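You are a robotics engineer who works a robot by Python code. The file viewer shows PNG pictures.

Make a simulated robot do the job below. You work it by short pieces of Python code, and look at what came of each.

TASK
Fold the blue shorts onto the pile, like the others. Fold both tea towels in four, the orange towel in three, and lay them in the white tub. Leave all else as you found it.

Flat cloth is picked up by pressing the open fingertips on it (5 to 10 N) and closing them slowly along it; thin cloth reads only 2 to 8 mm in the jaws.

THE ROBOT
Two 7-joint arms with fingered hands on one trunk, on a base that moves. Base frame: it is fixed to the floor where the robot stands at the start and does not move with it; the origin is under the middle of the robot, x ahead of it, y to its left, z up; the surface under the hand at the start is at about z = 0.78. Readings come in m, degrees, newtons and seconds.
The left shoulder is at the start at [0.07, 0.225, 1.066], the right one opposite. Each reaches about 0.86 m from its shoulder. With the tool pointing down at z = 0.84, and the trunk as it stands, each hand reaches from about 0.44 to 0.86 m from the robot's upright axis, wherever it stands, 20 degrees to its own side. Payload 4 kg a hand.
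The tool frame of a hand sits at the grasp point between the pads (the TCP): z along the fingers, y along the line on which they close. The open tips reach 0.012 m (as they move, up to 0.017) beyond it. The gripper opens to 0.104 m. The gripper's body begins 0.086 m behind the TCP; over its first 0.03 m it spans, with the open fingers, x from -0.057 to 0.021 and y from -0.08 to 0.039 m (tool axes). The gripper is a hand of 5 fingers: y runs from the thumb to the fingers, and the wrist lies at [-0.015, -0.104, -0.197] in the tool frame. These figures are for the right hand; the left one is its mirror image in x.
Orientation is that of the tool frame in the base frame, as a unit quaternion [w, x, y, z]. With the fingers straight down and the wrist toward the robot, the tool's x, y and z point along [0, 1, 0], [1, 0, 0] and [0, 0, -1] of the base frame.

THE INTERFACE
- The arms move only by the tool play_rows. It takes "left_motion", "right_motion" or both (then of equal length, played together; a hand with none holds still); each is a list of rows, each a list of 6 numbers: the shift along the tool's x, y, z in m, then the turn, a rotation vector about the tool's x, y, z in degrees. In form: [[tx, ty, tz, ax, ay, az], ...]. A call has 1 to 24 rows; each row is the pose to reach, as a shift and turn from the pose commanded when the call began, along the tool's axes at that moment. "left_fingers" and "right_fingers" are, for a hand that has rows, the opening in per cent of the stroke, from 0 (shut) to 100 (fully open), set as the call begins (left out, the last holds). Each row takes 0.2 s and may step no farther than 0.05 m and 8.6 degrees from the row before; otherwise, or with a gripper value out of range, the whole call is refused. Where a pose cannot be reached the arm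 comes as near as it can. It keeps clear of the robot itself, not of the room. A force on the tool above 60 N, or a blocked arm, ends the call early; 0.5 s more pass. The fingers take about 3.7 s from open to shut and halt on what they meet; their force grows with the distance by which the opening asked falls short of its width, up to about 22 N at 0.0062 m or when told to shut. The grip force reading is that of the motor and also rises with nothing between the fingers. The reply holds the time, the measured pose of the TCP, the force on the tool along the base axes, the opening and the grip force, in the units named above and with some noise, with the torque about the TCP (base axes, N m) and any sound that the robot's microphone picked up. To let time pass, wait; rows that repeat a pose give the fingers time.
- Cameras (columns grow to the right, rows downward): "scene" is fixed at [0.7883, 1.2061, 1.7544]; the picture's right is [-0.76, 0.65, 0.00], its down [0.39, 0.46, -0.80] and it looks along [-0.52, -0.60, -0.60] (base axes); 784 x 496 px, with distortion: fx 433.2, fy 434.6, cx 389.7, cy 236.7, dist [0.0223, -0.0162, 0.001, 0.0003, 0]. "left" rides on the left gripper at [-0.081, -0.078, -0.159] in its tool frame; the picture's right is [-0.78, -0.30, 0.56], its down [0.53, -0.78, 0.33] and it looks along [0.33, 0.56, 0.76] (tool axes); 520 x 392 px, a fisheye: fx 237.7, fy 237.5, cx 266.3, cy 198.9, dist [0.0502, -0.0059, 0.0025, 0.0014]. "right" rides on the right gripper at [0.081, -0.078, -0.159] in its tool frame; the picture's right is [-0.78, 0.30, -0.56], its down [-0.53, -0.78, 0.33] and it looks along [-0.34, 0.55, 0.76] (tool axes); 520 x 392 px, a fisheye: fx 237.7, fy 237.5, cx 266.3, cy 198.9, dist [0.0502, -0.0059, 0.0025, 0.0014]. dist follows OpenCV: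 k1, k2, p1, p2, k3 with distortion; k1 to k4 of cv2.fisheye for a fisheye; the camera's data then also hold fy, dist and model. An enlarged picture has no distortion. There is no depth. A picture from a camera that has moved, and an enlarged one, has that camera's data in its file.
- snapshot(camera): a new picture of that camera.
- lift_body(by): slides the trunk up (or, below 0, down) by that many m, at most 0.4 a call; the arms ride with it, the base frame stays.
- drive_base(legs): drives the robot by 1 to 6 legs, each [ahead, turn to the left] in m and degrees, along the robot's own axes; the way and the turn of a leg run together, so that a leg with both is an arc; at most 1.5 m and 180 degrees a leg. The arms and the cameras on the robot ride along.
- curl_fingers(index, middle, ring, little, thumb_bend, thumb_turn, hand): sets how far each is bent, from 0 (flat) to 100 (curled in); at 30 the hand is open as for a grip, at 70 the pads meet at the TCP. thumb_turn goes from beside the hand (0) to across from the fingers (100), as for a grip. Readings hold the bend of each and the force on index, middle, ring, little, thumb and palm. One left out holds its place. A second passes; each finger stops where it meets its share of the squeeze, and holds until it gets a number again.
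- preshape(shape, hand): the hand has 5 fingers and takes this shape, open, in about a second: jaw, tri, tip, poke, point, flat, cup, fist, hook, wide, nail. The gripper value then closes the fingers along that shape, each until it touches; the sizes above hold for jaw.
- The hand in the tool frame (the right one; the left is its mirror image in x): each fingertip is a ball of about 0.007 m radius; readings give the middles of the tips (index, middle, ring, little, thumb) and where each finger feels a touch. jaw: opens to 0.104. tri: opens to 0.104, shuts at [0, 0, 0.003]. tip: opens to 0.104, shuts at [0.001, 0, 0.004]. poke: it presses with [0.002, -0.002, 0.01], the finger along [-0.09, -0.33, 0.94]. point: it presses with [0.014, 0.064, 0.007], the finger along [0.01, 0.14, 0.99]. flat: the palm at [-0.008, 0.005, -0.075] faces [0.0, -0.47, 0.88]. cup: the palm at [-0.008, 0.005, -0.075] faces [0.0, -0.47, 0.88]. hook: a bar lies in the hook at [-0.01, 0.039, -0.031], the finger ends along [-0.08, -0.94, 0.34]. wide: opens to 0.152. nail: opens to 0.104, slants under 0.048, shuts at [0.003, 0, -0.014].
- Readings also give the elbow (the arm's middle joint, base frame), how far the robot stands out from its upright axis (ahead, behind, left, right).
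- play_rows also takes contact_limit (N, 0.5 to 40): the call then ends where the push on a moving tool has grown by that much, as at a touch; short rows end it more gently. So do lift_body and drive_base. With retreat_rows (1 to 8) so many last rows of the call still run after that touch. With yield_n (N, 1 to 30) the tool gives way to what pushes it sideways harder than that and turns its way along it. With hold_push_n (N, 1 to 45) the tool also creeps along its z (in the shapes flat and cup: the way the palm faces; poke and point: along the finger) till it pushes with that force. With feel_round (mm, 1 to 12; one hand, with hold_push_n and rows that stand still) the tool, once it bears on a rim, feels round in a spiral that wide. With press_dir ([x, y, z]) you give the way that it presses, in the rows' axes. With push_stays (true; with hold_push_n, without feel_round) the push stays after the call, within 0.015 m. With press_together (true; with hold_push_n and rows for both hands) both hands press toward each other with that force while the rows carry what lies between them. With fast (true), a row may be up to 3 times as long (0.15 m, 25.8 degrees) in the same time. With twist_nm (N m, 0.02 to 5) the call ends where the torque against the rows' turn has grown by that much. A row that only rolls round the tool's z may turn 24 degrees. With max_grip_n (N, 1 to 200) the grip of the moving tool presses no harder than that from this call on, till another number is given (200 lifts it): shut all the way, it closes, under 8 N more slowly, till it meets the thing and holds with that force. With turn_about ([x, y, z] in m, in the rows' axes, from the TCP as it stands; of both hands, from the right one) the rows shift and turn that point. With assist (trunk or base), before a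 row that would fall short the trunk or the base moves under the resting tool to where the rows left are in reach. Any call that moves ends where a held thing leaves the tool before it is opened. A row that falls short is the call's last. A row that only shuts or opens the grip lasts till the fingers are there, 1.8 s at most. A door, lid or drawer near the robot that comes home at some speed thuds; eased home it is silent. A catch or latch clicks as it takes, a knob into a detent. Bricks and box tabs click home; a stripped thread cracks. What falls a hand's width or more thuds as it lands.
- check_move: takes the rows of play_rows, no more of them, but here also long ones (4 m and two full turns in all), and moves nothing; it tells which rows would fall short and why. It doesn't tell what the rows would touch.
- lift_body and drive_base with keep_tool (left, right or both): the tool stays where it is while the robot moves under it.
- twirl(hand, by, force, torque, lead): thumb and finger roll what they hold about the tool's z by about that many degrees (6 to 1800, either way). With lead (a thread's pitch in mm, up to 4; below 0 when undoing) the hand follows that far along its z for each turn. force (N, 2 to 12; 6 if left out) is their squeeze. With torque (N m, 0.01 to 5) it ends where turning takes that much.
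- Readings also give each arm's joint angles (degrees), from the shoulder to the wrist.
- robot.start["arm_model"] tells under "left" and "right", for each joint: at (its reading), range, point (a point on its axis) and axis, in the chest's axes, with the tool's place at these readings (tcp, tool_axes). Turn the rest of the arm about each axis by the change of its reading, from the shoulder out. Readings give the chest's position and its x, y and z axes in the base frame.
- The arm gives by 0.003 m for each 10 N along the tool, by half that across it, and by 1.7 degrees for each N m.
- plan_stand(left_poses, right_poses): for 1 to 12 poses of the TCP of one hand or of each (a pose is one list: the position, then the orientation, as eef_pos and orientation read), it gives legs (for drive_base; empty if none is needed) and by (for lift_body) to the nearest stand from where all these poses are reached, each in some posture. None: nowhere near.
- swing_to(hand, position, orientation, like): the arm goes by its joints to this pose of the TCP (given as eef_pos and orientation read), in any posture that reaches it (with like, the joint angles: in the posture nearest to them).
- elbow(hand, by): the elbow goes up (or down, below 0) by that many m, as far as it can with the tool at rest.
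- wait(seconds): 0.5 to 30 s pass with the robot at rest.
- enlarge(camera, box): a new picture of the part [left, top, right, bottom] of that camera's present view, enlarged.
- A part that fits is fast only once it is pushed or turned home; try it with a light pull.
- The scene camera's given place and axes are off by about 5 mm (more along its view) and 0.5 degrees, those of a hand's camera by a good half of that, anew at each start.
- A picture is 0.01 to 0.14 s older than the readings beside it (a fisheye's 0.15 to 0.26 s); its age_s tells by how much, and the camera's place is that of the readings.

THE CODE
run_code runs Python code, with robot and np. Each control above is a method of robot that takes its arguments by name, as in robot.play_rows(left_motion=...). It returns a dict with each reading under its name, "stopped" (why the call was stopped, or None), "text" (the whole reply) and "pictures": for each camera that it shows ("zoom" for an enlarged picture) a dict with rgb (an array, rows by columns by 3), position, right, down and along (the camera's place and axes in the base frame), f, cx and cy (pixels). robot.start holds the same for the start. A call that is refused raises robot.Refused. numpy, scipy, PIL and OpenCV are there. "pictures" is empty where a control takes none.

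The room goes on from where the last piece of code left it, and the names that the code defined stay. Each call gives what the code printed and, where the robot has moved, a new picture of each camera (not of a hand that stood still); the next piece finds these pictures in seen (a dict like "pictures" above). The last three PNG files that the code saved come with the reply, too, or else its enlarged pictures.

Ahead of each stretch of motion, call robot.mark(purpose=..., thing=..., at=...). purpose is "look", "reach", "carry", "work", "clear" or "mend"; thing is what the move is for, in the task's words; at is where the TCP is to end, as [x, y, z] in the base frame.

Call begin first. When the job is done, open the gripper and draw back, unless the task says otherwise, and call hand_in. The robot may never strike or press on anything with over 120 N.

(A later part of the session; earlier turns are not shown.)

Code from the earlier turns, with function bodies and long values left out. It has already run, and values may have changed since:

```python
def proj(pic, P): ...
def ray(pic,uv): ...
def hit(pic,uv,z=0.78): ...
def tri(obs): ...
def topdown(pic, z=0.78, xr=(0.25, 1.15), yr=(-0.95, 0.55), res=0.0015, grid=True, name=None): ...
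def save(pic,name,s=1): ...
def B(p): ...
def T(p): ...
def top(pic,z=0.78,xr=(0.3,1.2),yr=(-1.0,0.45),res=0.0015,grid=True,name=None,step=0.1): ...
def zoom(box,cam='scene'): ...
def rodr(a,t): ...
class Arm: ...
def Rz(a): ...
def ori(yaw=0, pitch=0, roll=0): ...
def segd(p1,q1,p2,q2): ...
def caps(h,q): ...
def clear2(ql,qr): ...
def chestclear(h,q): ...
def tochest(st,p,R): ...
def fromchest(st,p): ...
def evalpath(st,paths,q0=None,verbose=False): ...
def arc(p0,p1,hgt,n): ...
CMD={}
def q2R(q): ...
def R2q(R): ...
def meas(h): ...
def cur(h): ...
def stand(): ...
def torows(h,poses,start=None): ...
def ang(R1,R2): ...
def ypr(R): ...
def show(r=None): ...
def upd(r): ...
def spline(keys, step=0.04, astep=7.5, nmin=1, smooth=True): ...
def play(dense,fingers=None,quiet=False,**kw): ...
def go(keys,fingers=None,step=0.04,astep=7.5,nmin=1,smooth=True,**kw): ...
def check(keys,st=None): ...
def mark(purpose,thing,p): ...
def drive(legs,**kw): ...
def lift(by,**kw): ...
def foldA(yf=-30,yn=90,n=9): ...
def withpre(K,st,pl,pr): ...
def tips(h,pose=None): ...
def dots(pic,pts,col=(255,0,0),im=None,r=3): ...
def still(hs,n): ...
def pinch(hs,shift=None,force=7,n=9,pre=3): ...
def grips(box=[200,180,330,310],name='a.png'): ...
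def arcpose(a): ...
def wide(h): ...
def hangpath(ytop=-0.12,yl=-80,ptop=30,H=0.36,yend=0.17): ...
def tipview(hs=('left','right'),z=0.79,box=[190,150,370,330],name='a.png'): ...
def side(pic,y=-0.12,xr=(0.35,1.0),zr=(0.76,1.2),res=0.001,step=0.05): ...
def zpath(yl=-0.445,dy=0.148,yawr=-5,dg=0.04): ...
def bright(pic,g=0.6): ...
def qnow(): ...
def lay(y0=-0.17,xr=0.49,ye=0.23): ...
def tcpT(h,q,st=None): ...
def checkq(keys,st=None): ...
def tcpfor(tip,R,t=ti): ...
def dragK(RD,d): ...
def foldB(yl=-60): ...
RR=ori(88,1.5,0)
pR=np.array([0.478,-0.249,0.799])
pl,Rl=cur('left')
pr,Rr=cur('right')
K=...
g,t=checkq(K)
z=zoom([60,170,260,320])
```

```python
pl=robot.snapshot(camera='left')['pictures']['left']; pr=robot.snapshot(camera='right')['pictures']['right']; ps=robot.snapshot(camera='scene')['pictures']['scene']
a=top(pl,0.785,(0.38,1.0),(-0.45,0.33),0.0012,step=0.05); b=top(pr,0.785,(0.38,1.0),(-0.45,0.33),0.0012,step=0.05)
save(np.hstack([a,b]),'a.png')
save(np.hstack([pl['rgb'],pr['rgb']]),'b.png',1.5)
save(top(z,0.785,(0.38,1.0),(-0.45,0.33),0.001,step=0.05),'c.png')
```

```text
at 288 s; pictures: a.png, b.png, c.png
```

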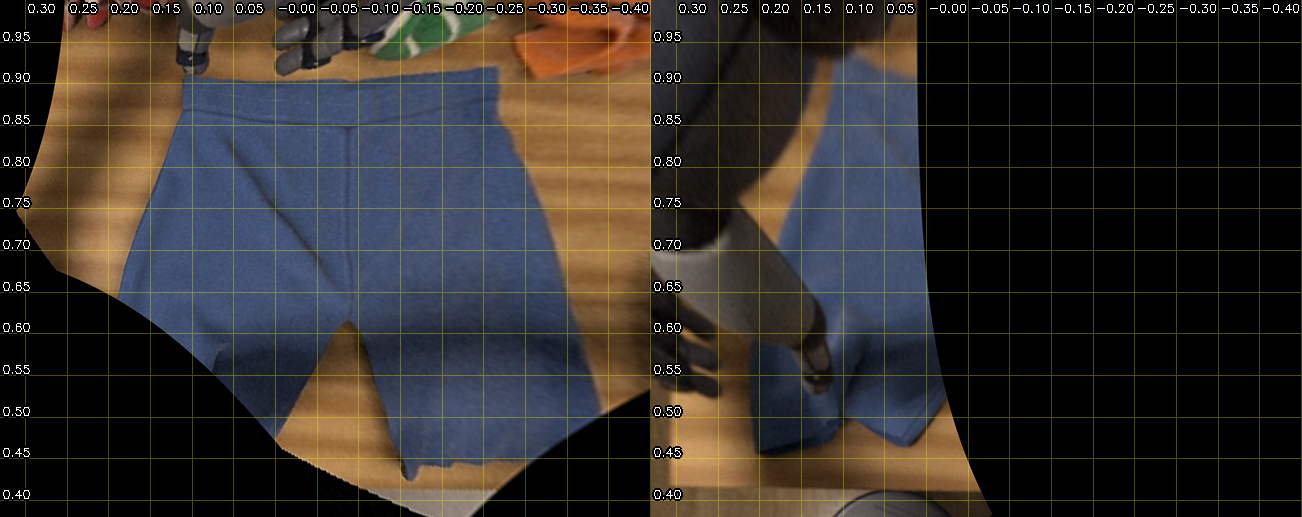

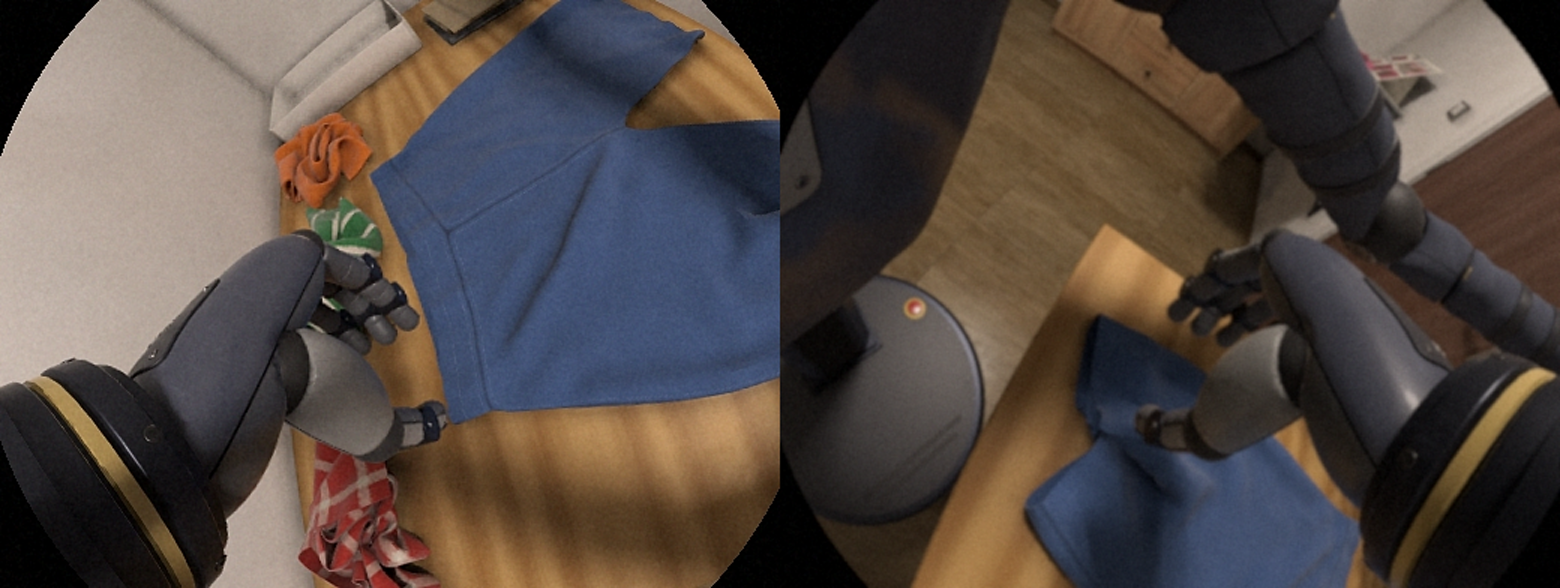

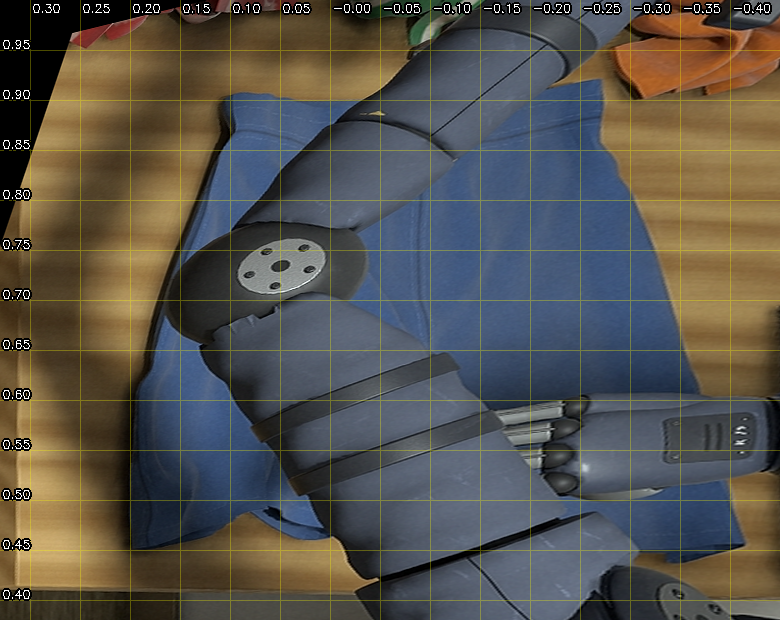

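```python
CMD.clear()
RL=ori(-85,0); RR=ori(90,5)
keys={'left':[((0.884,0.100,0.85),RL),((0.884,0.100,0.801),RL)],'right':[((0.476,0.192,0.86),RR),((0.476,0.194,0.801),RR)]}
print(checkq(keys))
# fold path check
def foldkeys(yc=-0.08,rl=0.15,rr=0.265):
    KL=[];KR=[]
    for th in (25,50,75,100,125,150,168):
        t=np.radians(th); f=th/168
        hz=0.85
        KL.append(((0.886+0.006*f,yc+ (rl+0.02*(1-f))*np.cos(t),0.795+hz*rl*np.sin(t)),ori(-85+13*f,8*f,12*f)))
        KR.append(((0.476,yc+(rr+0.005*(1-f))*np.cos(t),0.795+hz*rr*np.sin(t)),ori(90,5+30*f)))
    return {'left':KL,'right':KR}
print(checkq(foldkeys()))
mark('reach','blue shorts',(0.884,0.100,0.799))
go(keys,fingers={'left':36,'right':36},step=0.03)
zz=tipview(z=0.787)
```

```text
(True, '')
(True, '')
left p [0.884  0.101  0.8003] ypr [-84.9  -0.4   0.1] F [ 1.8 -1.2  0.4] w 0.0371 gf 0.1 ff [0.0, 0.1, 0.0, 0.0, 0.0, 0.1] q [58, 38, -37, 63, 82, -81, -54] elb [0.62 0.34 0.94]
right p [0.4751 0.1951 0.801 ] ypr [90.2  5.   0.1] F [0.4 0.4 0.5] w 0.0371 gf 0.0 ff [0.1, 0.0, 0.0, 0.0, 0.1, 0.0] q [73, -6, -93, 106, 74, -52, 0] elb [ 0.47 -0.24  0.98]
stand [  0.18    0.065 -21.574   1.069] t 289.8
at 290 s; pictures: scene, right, left, a.png
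```

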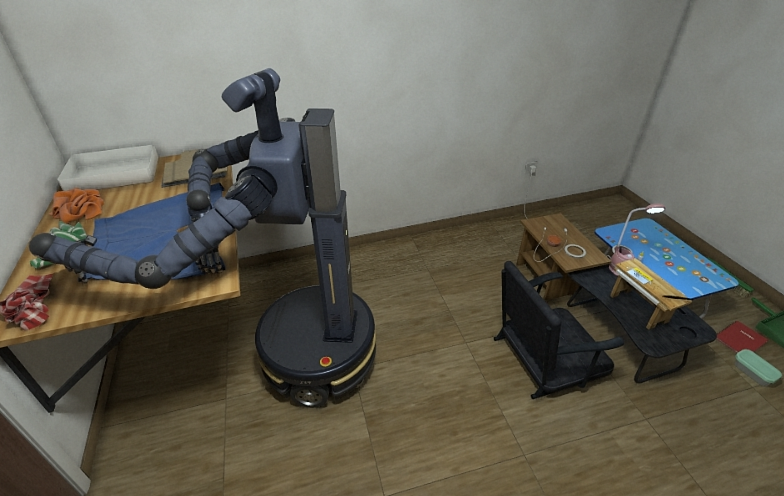

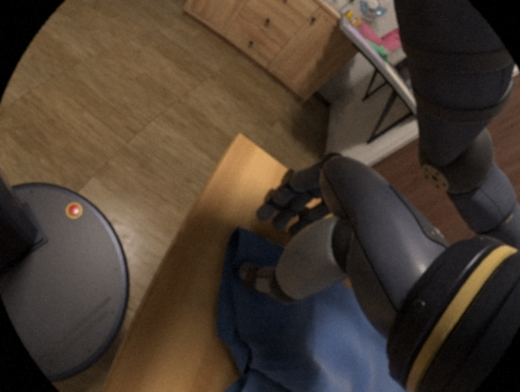

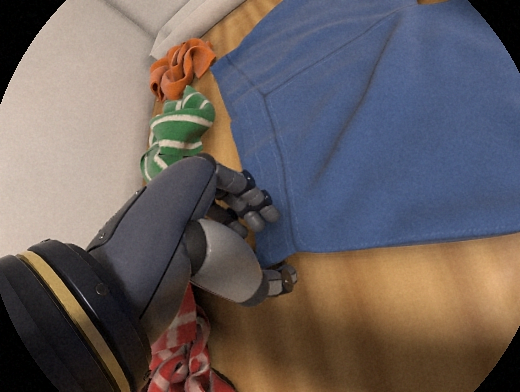

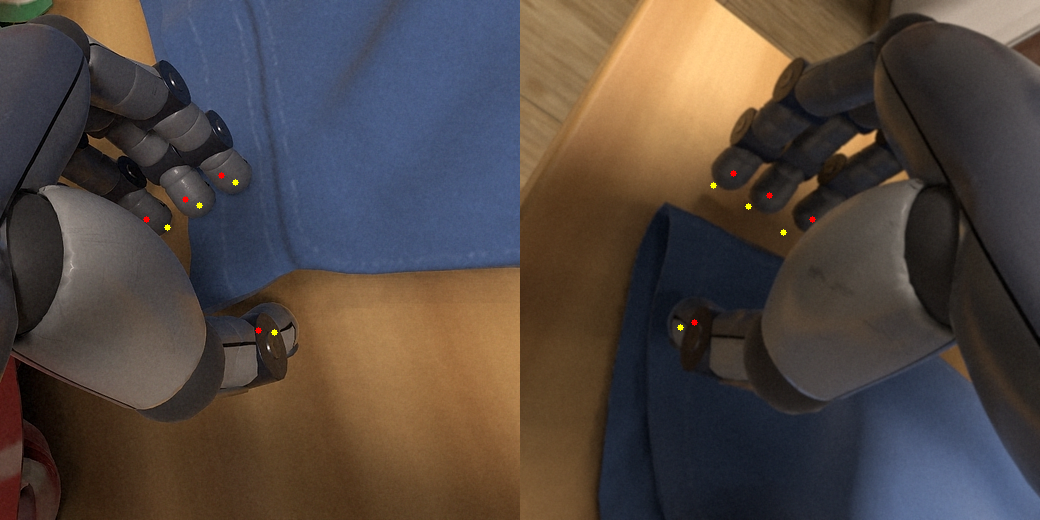

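```python
pinch(['left','right'],force=7)
grips()
```

```text
left p [0.8836 0.1012 0.7948] ypr [-84.9  -0.2   0.1] F [ 1.3 -1.6  3.6] w 0.0367 gf 0.0 ff [0.1, 0.0, 0.1, 0.0, 0.0, 0.1] q [57, 38, -37, 62, 82, -81, -54] elb [0.62 0.34 0.94]
right p [0.4753 0.1953 0.7956] ypr [90.2  4.9  0.1] F [-0.2 -0.6  5.9] w 0.0371 gf 0.1 ff [0.0, 0.0, 0.0, 0.0, 0.0, 0.0] q [73, -6, -93, 106, 74, -51, 0] elb [ 0.47 -0.24  0.97]
stand [  0.18    0.065 -21.578   1.069] t 290.9
left p [0.8838 0.1005 0.7938] ypr [-84.9   0.1   0.4] F [ 2.5 -1.2  8.2] w 0.0 gf 22.0 ff [0.1, 0.0, 0.0, 0.0, 0.0, 0.0] q [57, 38, -37, 62, 82, -80, -55] elb [0.62 0.34 0.94]
right p [0.4751 0.1958 0.7944] ypr [90.3  5.1 -0.1] F [ 0.7 -0.4  6.7] w 0.0 gf 22.0 ff [0.0, 0.0, 0.1, 0.0, 0.0, 0.1] q [73, -6, -94, 106, 73, -51, 0] elb [ 0.47 -0.24  0.97]
stand [  0.179   0.065 -21.582   1.069] t 294.6
at 295 s; pictures: scene, right, left, a.png
```

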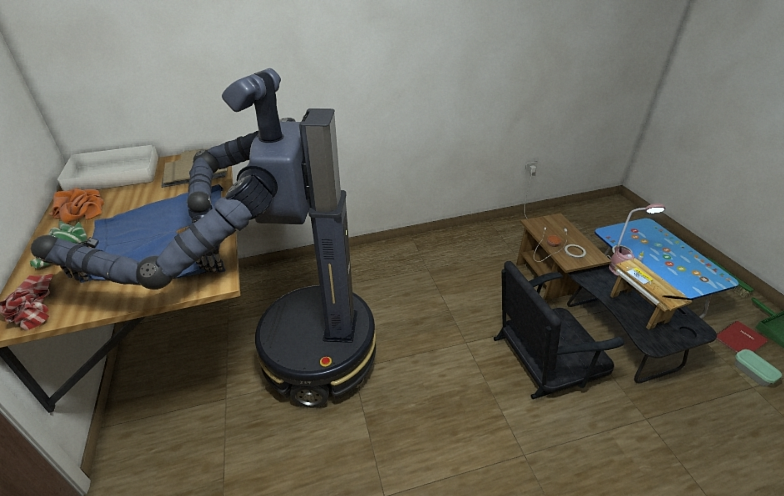

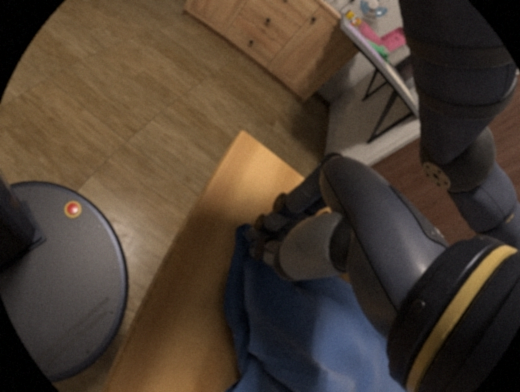

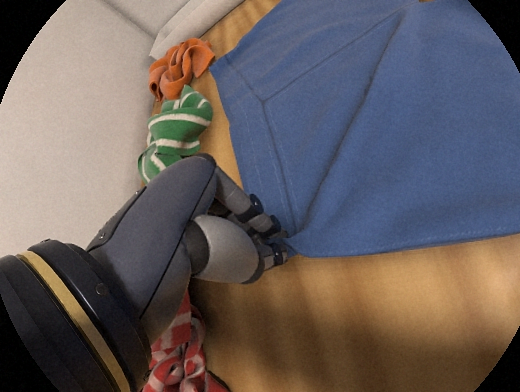

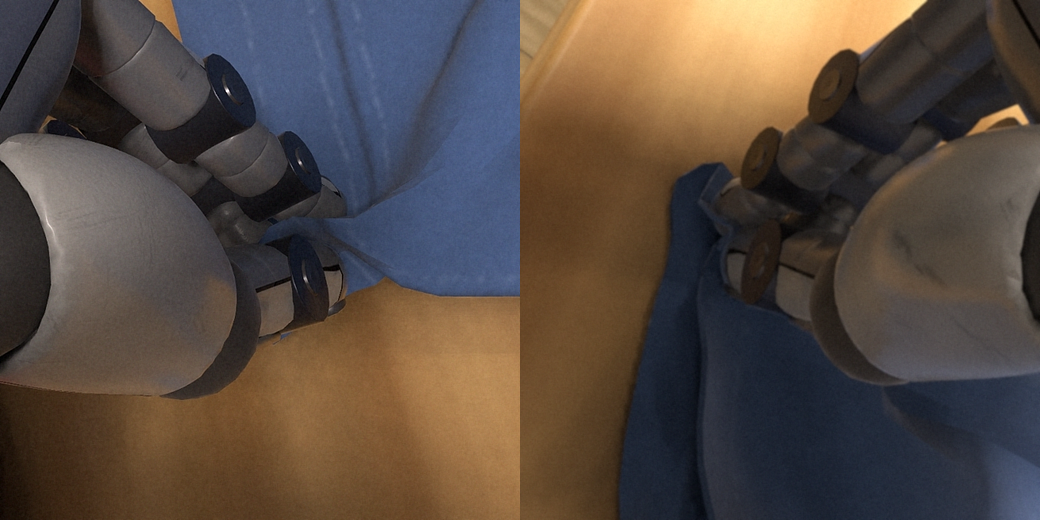

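```python
CMD.clear()
def fk1(th,yc=-0.078,rl=0.15,rr=0.255,hz=0.9):
    t=np.radians(th); f=th/168
    L=((0.886+0.006*f,yc+(rl+0.027*max(0,1-th/80))*np.cos(t),0.795+hz*(rl+0.02*max(0,1-th/80))*np.sin(t)),ori(-85+13*f,8*f,12*f))
    R=((0.474,yc+(rr+0.02*max(0,1-th/80))*np.cos(t),0.795+hz*rr*np.sin(t)),ori(90,5+30*f))
    return L,R
ks=[fk1(t) for t in (20,40,60,80)]
keys={'left':[k[0] for k in ks],'right':[k[1] for k in ks]}
print(checkq(keys))
mark('work','blue shorts',(0.89,-0.23,0.81))
go(keys,step=0.03)
z=zoom([60,150,260,320]); save(z,'z1.png')
```

```text
(True, '')
left p [ 0.8897 -0.052   0.9226] ypr [-78.9   3.9   5.6] F [ 0.8 -1.8  0.6] w 0.0 gf 22.0 ff [0.1, 0.1, 0.0, 0.0, 0.0, 0.0] q [72, 23, -40, 62, 71, -79, -34] elb [0.65 0.25 0.99]
right p [ 0.4749 -0.0327  1.0183] ypr [90.  18.9  0.3] F [0.  0.  0.5] w 0.0 gf 22.3 ff [0.1, 0.0, 0.1, 0.1, 0.0, 0.1] q [77, 33, -54, 122, 118, -69, -23] elb [ 0.36 -0.43  1.01]
stand [  0.18    0.065 -21.574   1.067] t 298.1
at 298 s; pictures: scene, right, left, z1.png
```

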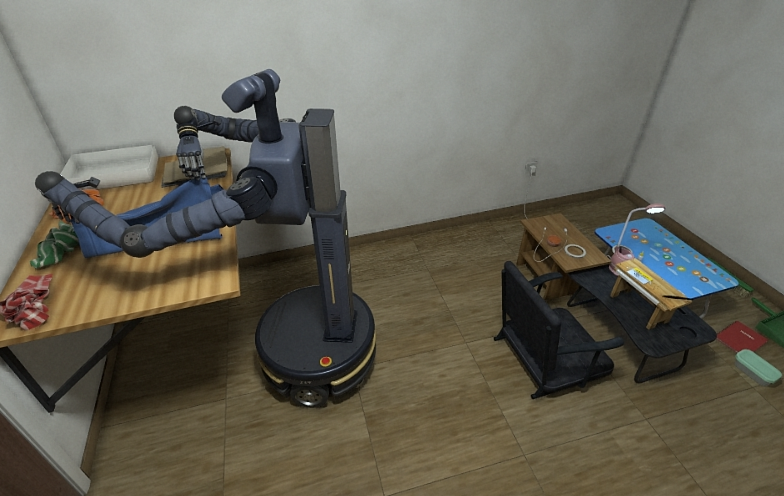

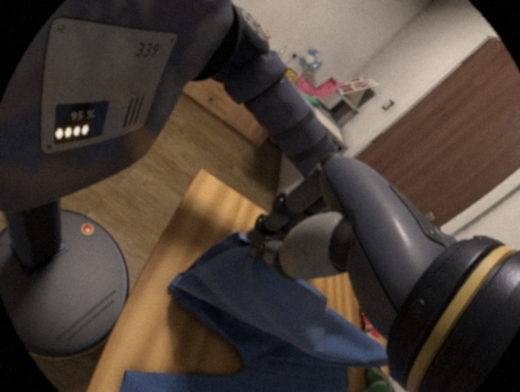

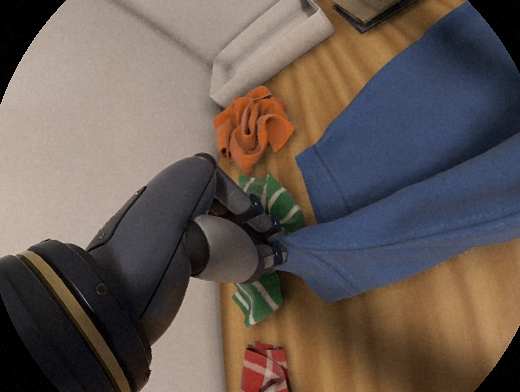

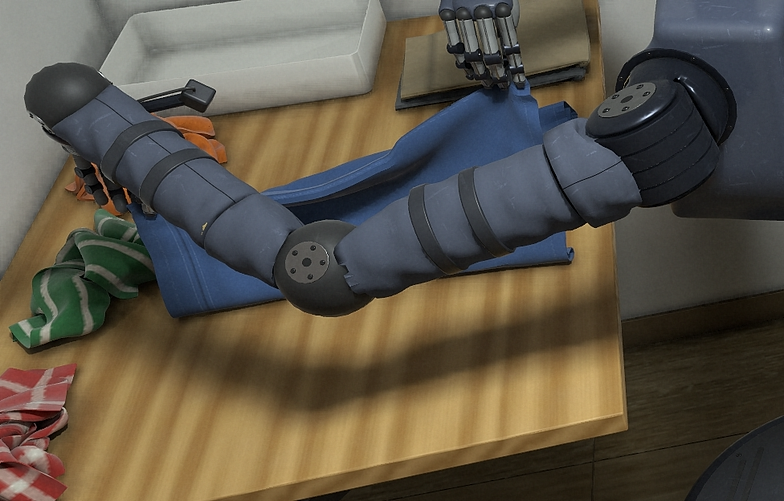

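```python
pl=seen['left']; pr=seen['right']
zr=zoom([100,200,420,392],'right'); zl=zoom([230,60,520,330],'left')
save(np.hstack([top(z,0.785,(0.38,1.0),(-0.45,0.2),0.0012,step=0.05),top(pl,0.785,(0.38,1.0),(-0.45,0.2),0.0012,step=0.05),top(pr,0.785,(0.38,1.0),(-0.45,0.2),0.0012,step=0.05)]),'a.png')
save(bright(zr,1.6),'b.png',1.5); save(zl,'c.png',1.5)
```

```text
at 300 s; pictures: a.png, b.png, c.png
```

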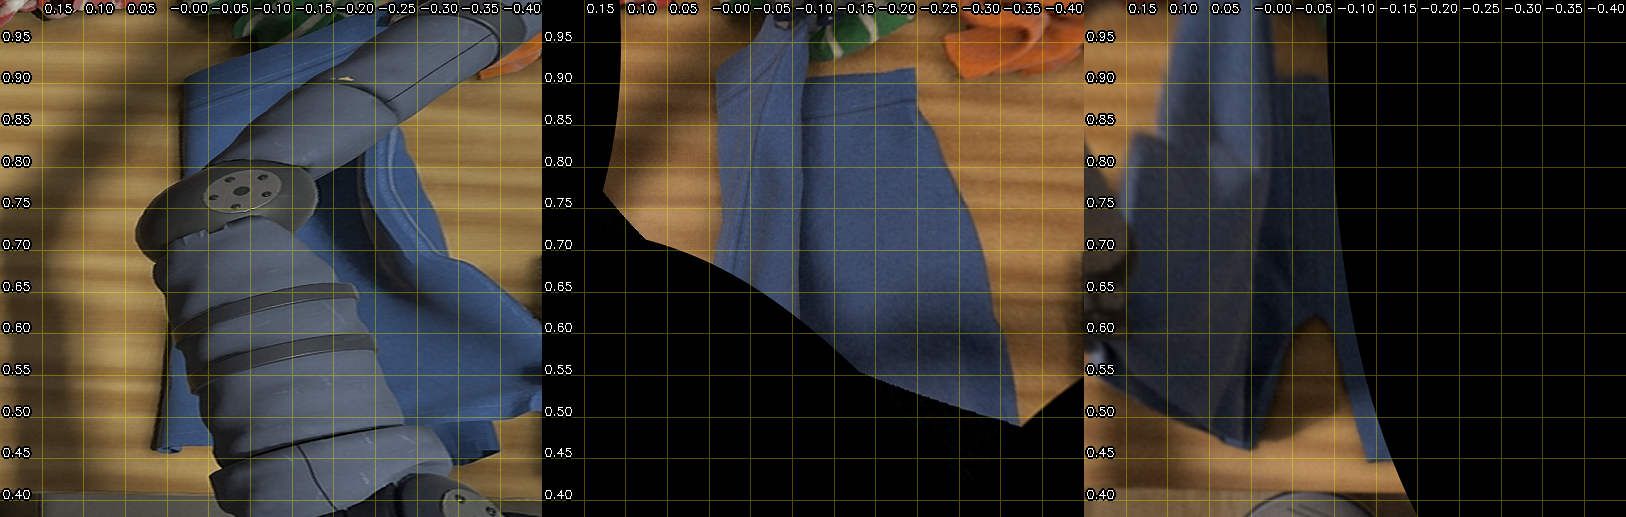

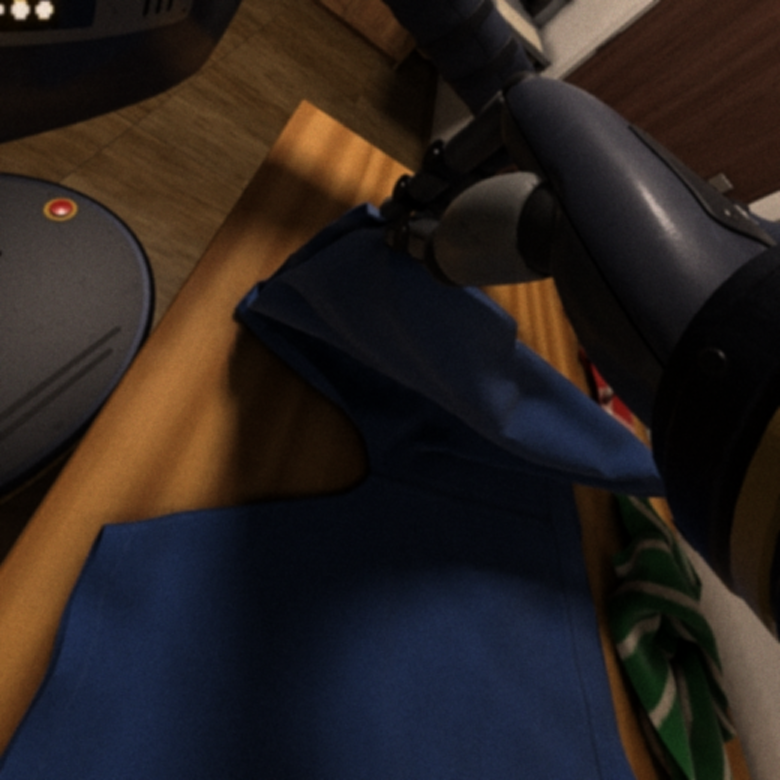

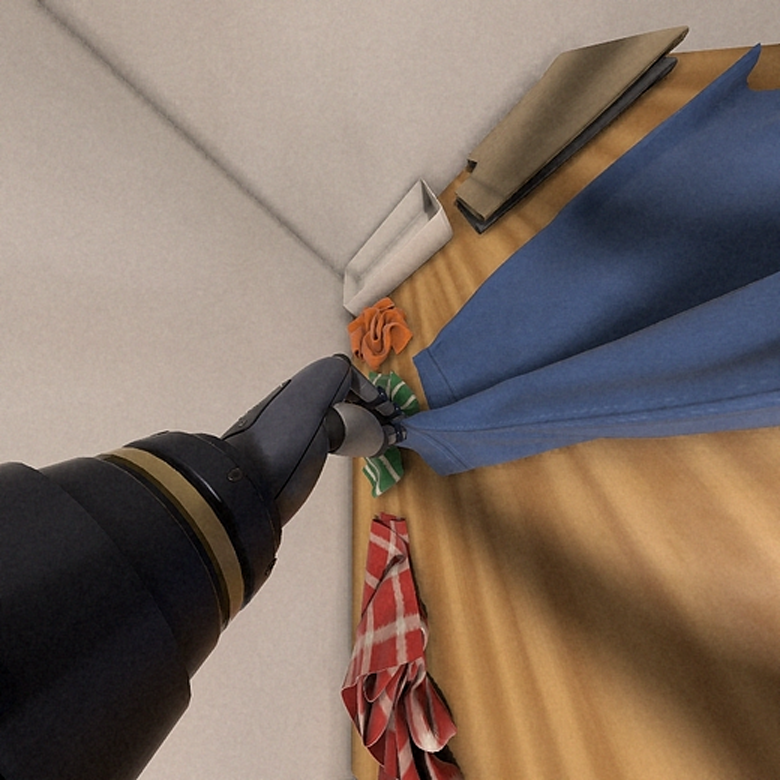

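```python
keys={'left':[((0.891,-0.11,0.915),ori(-77,4,7)),((0.893,-0.16,0.885),ori(-75,4,9)),((0.895,-0.195,0.855),ori(-73,4,11))],
      'right':[((0.472,-0.14,1.01),ori(90,24)),((0.470,-0.24,0.96),ori(90,30)),((0.468,-0.31,0.895),ori(90,35))]}
print(checkq(keys))
go(keys,step=0.03)
z=zoom([60,150,260,320]); save(z,'z1.png')
pl=robot.snapshot(camera='left')['pictures']['left']; pr=robot.snapshot(camera='right')['pictures']['right']
save(np.hstack([top(z,0.785,(0.38,1.0),(-0.45,0.1),0.0012,step=0.05),top(pl,0.785,(0.38,1.0),(-0.45,0.1),0.0012,step=0.05),top(pr,0.785,(0.38,1.0),(-0.45,0.1),0.0012,step=0.05)]),'a.png')
```

```text
(True, '')
left p [ 0.8952 -0.194   0.8503] ypr [-72.9   3.9  10.6] F [ 0.9  0.2 -1. ] w 0.0 gf 21.5 ff [0.1, 0.0, 0.0, 0.0, 0.0, 0.0] q [74, 3, -48, 41, 56, -61, -29] elb [0.63 0.13 0.99]
right p [ 0.4687 -0.3096  0.8936] ypr [90. 35.  0.] F [2.2 0.9 1.4] w 0.0 gf 21.7 ff [0.0, 0.1, 0.0, 0.1, 0.0, 0.1] q [44, 61, -39, 92, 142, -94, -82] elb [ 0.18 -0.48  0.96]
stand [  0.18    0.065 -21.574   1.068] t 303.7
at 304 s; pictures: scene, right, left, z1.png, a.png
```

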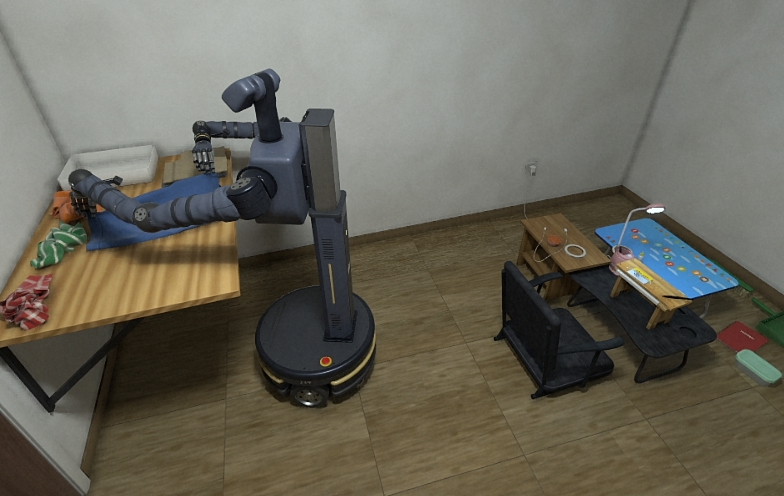

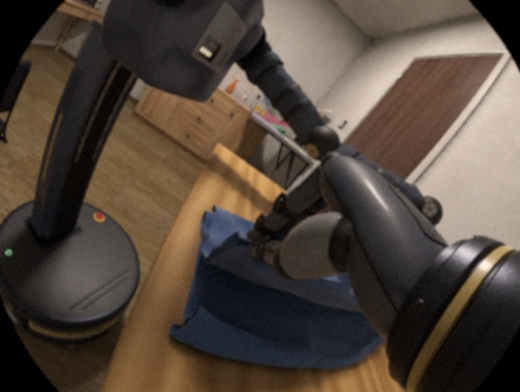

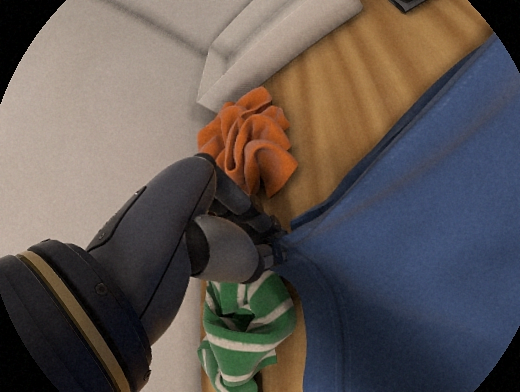

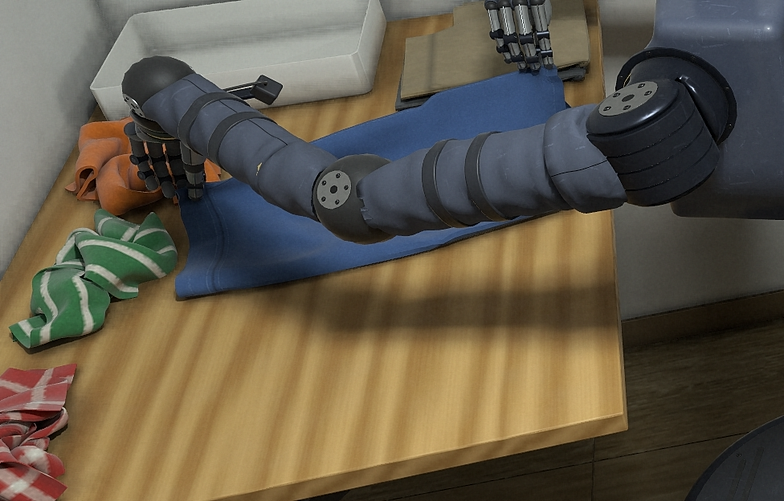

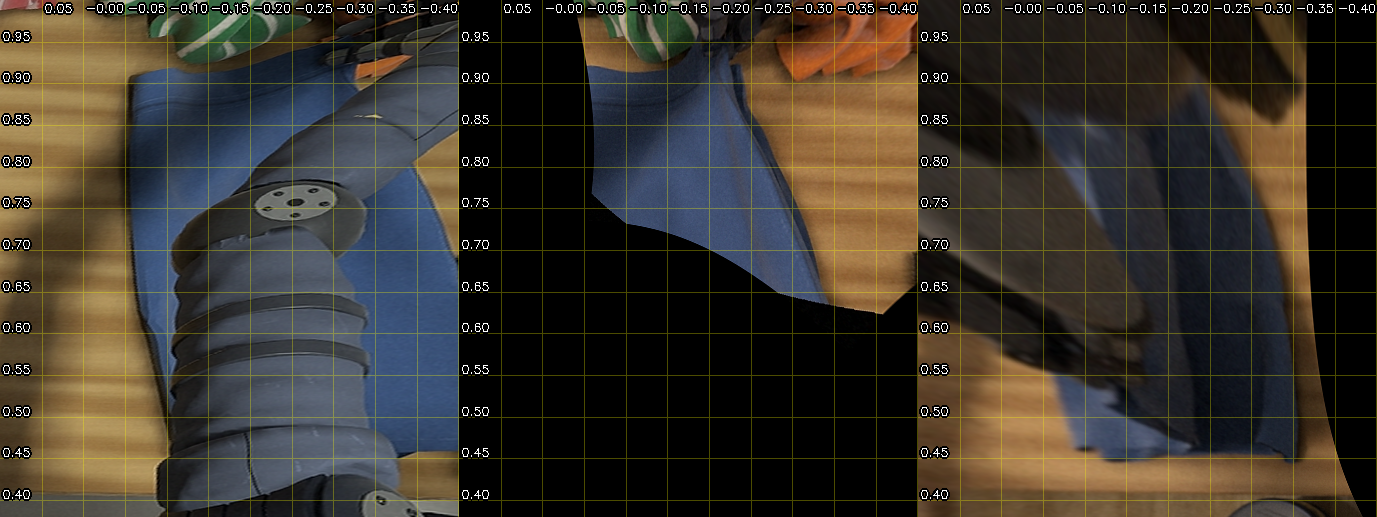

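```python
zr=zoom([160,190,390,392],'right'); zl=zoom([250,30,520,300],'left')
save(bright(zr,1.7),'b.png',1.4); save(bright(zl,1.3),'c.png',1.4)
z2=zoom([130,160,230,240]); save(z2,'a.png',1.2)
```

```text
at 304 s; pictures: b.png, c.png, a.png
```

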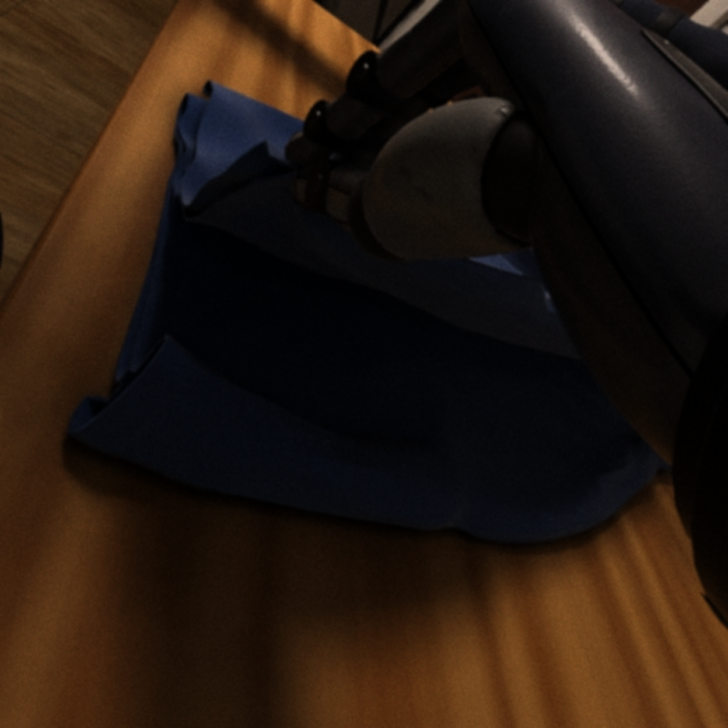

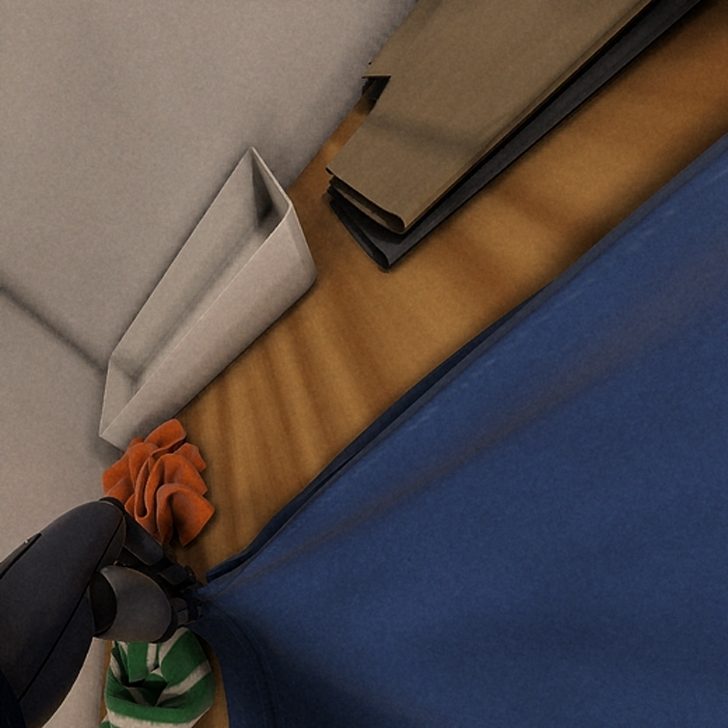

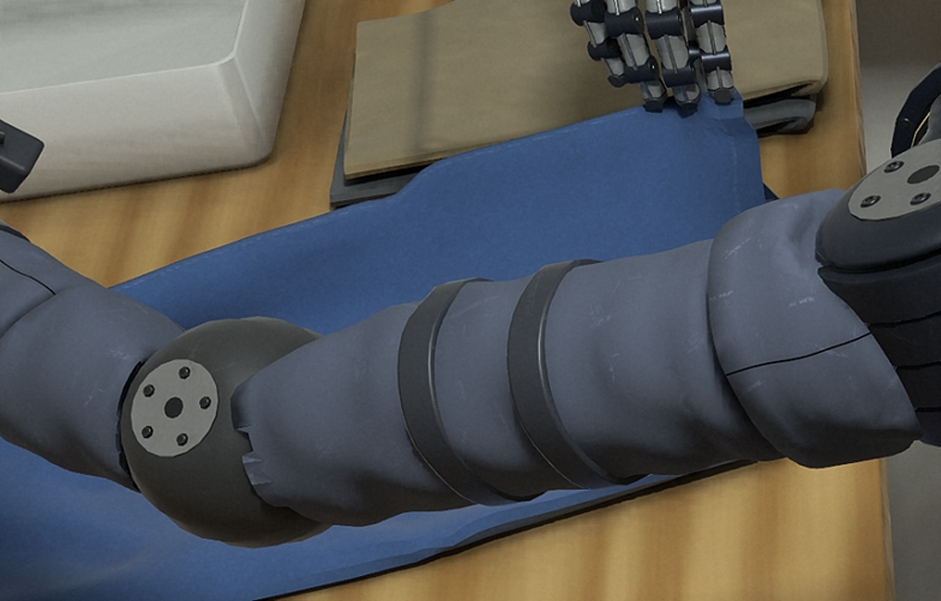

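```python
for lp,rp in [((-73,4,12),(90,35)),((-72,6,12),(85,30)),((-72,8,14),(80,30))]:
    keys={'left':[((0.896,-0.218,0.832),ori(*lp)),((0.897,-0.232,0.808),ori(*lp))],
      'right':[((0.467,-0.352,0.85),ori(*rp)),((0.466,-0.372,0.812),ori(*rp))]}
    ok=checkq(keys); print(lp,rp,ok)
    if ok[0]: break
```

```text
(-73, 4, 12) (90, 35) (True, '')
at 304 s; pictures: scene
```

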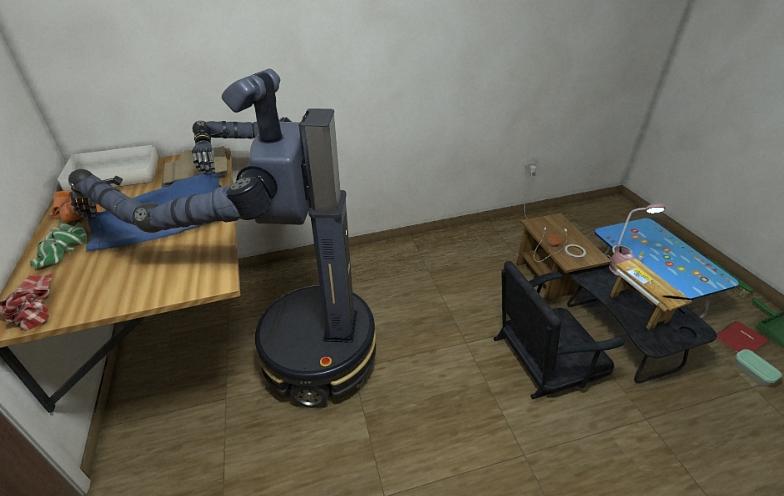

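```python
keys={'left':[((0.896,-0.218,0.832),ori(-73,4,12)),((0.897,-0.232,0.808),ori(-73,4,12))],
      'right':[((0.467,-0.352,0.85),ori(90,32)),((0.466,-0.372,0.815),ori(90,30))]}
go(keys,step=0.025)
def look3(xr=(0.38,1.0),yr=(-0.45,0.1),zz=0.785,box=[60,150,260,320]):
    global z,pl,pr
    z=zoom(box); save(z,'z1.png')
    pl=robot.snapshot(camera='left')['pictures']['left']; pr=robot.snapshot(camera='right')['pictures']['right']
    save(np.hstack([top(z,zz,xr,yr,0.0012,step=0.05),top(pl,zz,xr,yr,0.0012,step=0.05),top(pr,zz,xr,yr,0.0012,step=0.05)]),'a.png')
look3()
save(np.hstack([bright(zoom([150,110,400,360],'left'),1.3),bright(zoom([150,110,400,360],'right'),1.6)]),'b.png',1.3)
```

```text
left p [ 0.8963 -0.2317  0.8036] ypr [-72.9   3.6  11.9] F [-0.1 -1.6  2.1] w 0.0 gf 21.8 ff [0.1, 0.0, 0.1, 0.0, 0.0, 0.1] q [78, -7, -59, 19, 69, -48, -37] elb [0.61 0.08 1.01]
right p [ 0.4668 -0.3719  0.8136] ypr [90.1 30.1  0. ] F [2.7 0.8 2. ] w 0.0 gf 22.3 ff [0.1, 0.1, 0.0, 0.1, 0.1, 0.1] q [42, 59, -41, 78, 133, -102, -96] elb [ 0.18 -0.47  0.94]
stand [  0.18    0.064 -21.574   1.069] t 305.9
at 306 s; pictures: scene, right, left, z1.png, a.png, b.png
```

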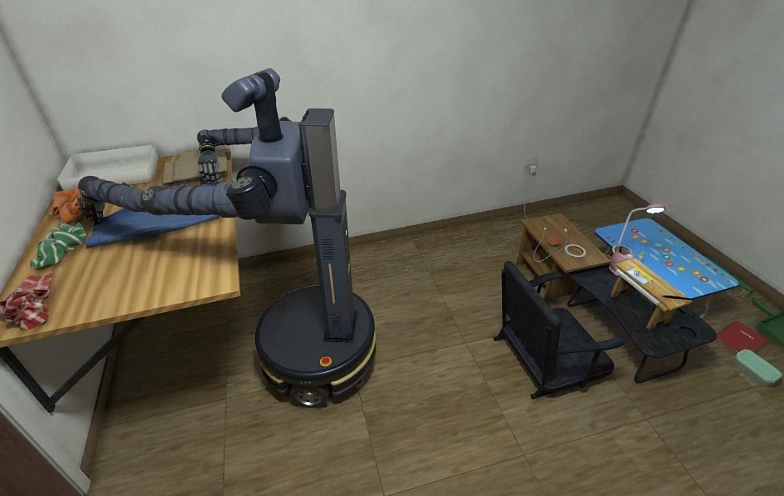

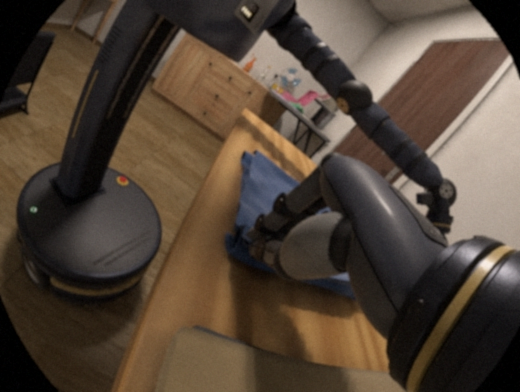

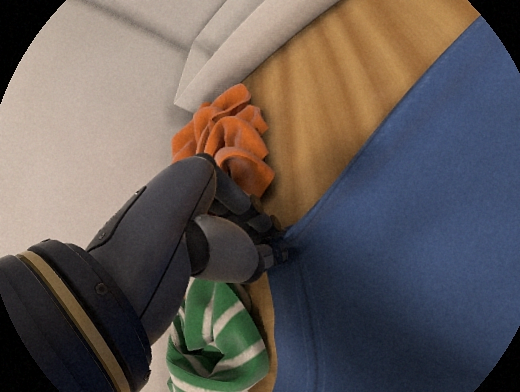

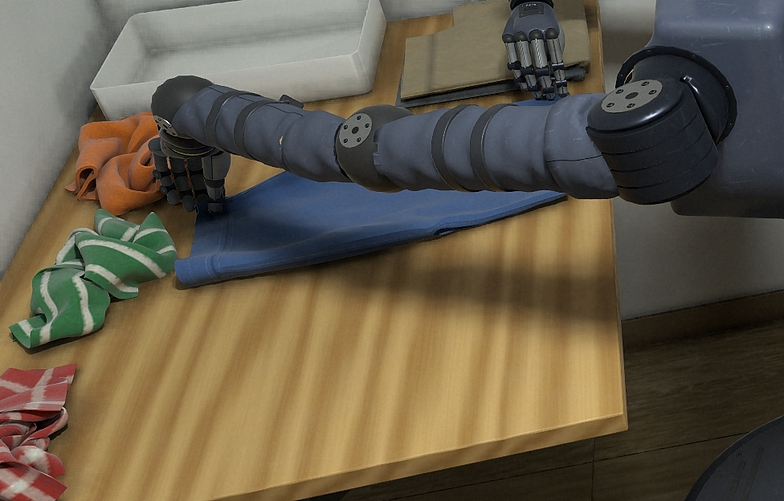

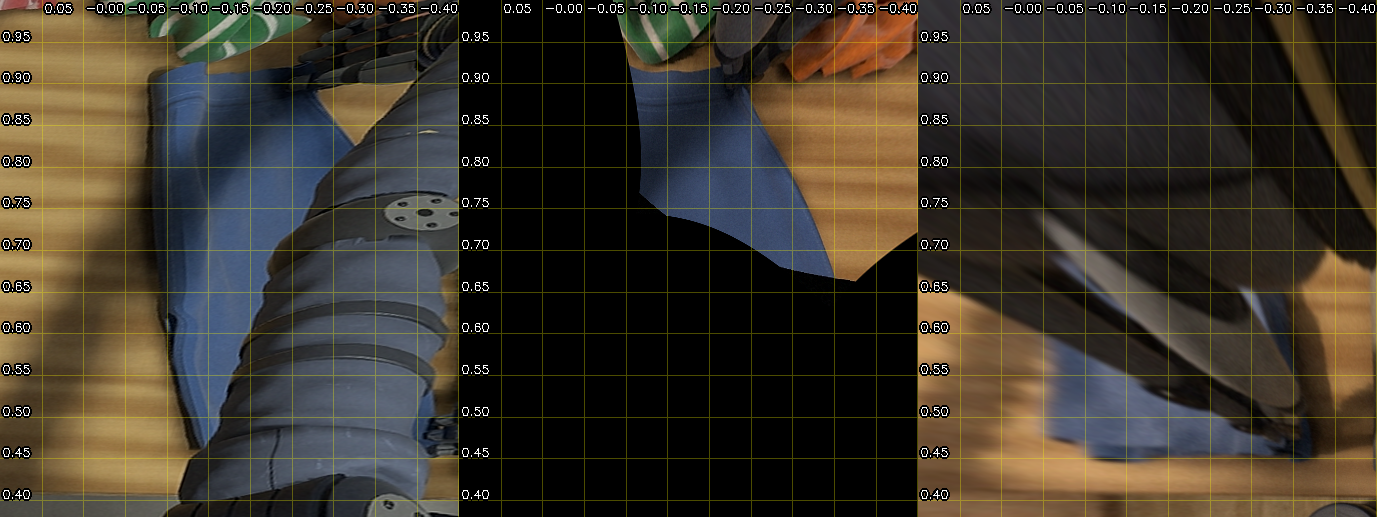

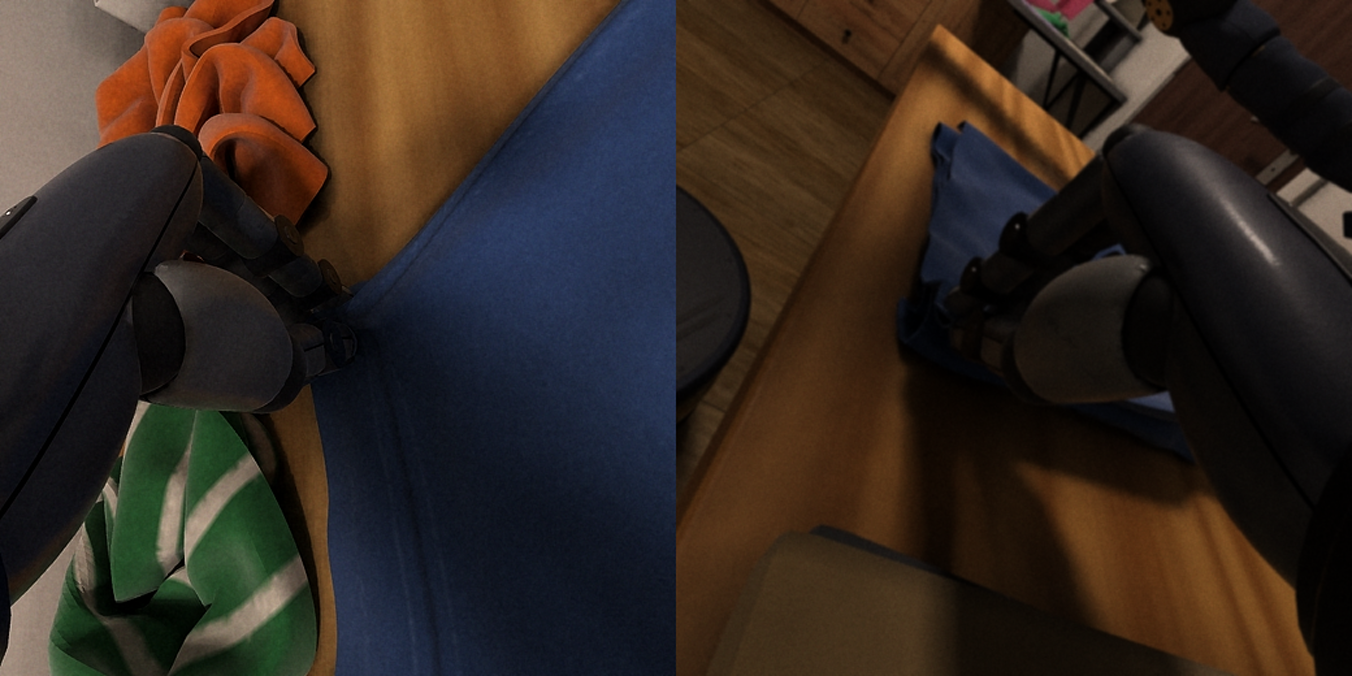

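```python
mark('clear','blue shorts',(0.80,-0.15,0.92))
play(still(['left','right'],4),fingers={'left':22,'right':22},quiet=True)
keys={'left':[((0.895,-0.232,0.84),ori(-73,4,12)),((0.85,-0.19,0.90),ori(-62,4,8)),((0.78,-0.14,0.93),ori(-48,4,4))],
      'right':[((0.467,-0.38,0.85),ori(90,28)),((0.49,-0.375,0.90),ori(78,20)),((0.55,-0.36,0.93),ori(58,10))]}
print(checkq(keys))
go(keys,fingers={'left':45,'right':45},step=0.035)
look3()
```

```text
(True, '')
left p [ 0.7804 -0.1401  0.9252] ypr [-48.3   3.9   3.7] F [3.5 0.3 0.6] w 0.0466 gf 0.1 ff [0.0, 0.1, 0.0, 0.0, 0.0, 0.0] q [82, 24, -70, 90, 56, -74, 35] elb [0.66 0.25 1.03]
right p [ 0.551  -0.3602  0.9287] ypr [58.   9.8 -0. ] F [-0.3 -0.8  0.8] w 0.0466 gf 0.2 ff [0.0, 0.0, 0.0, 0.0, 0.0, 0.0] q [59, 61, -42, 97, 113, -81, -48] elb [ 0.2  -0.49  1.  ]
stand [  0.18    0.064 -21.578   1.069] t 309.8
at 310 s; pictures: scene, right, left, z1.png, a.png
```

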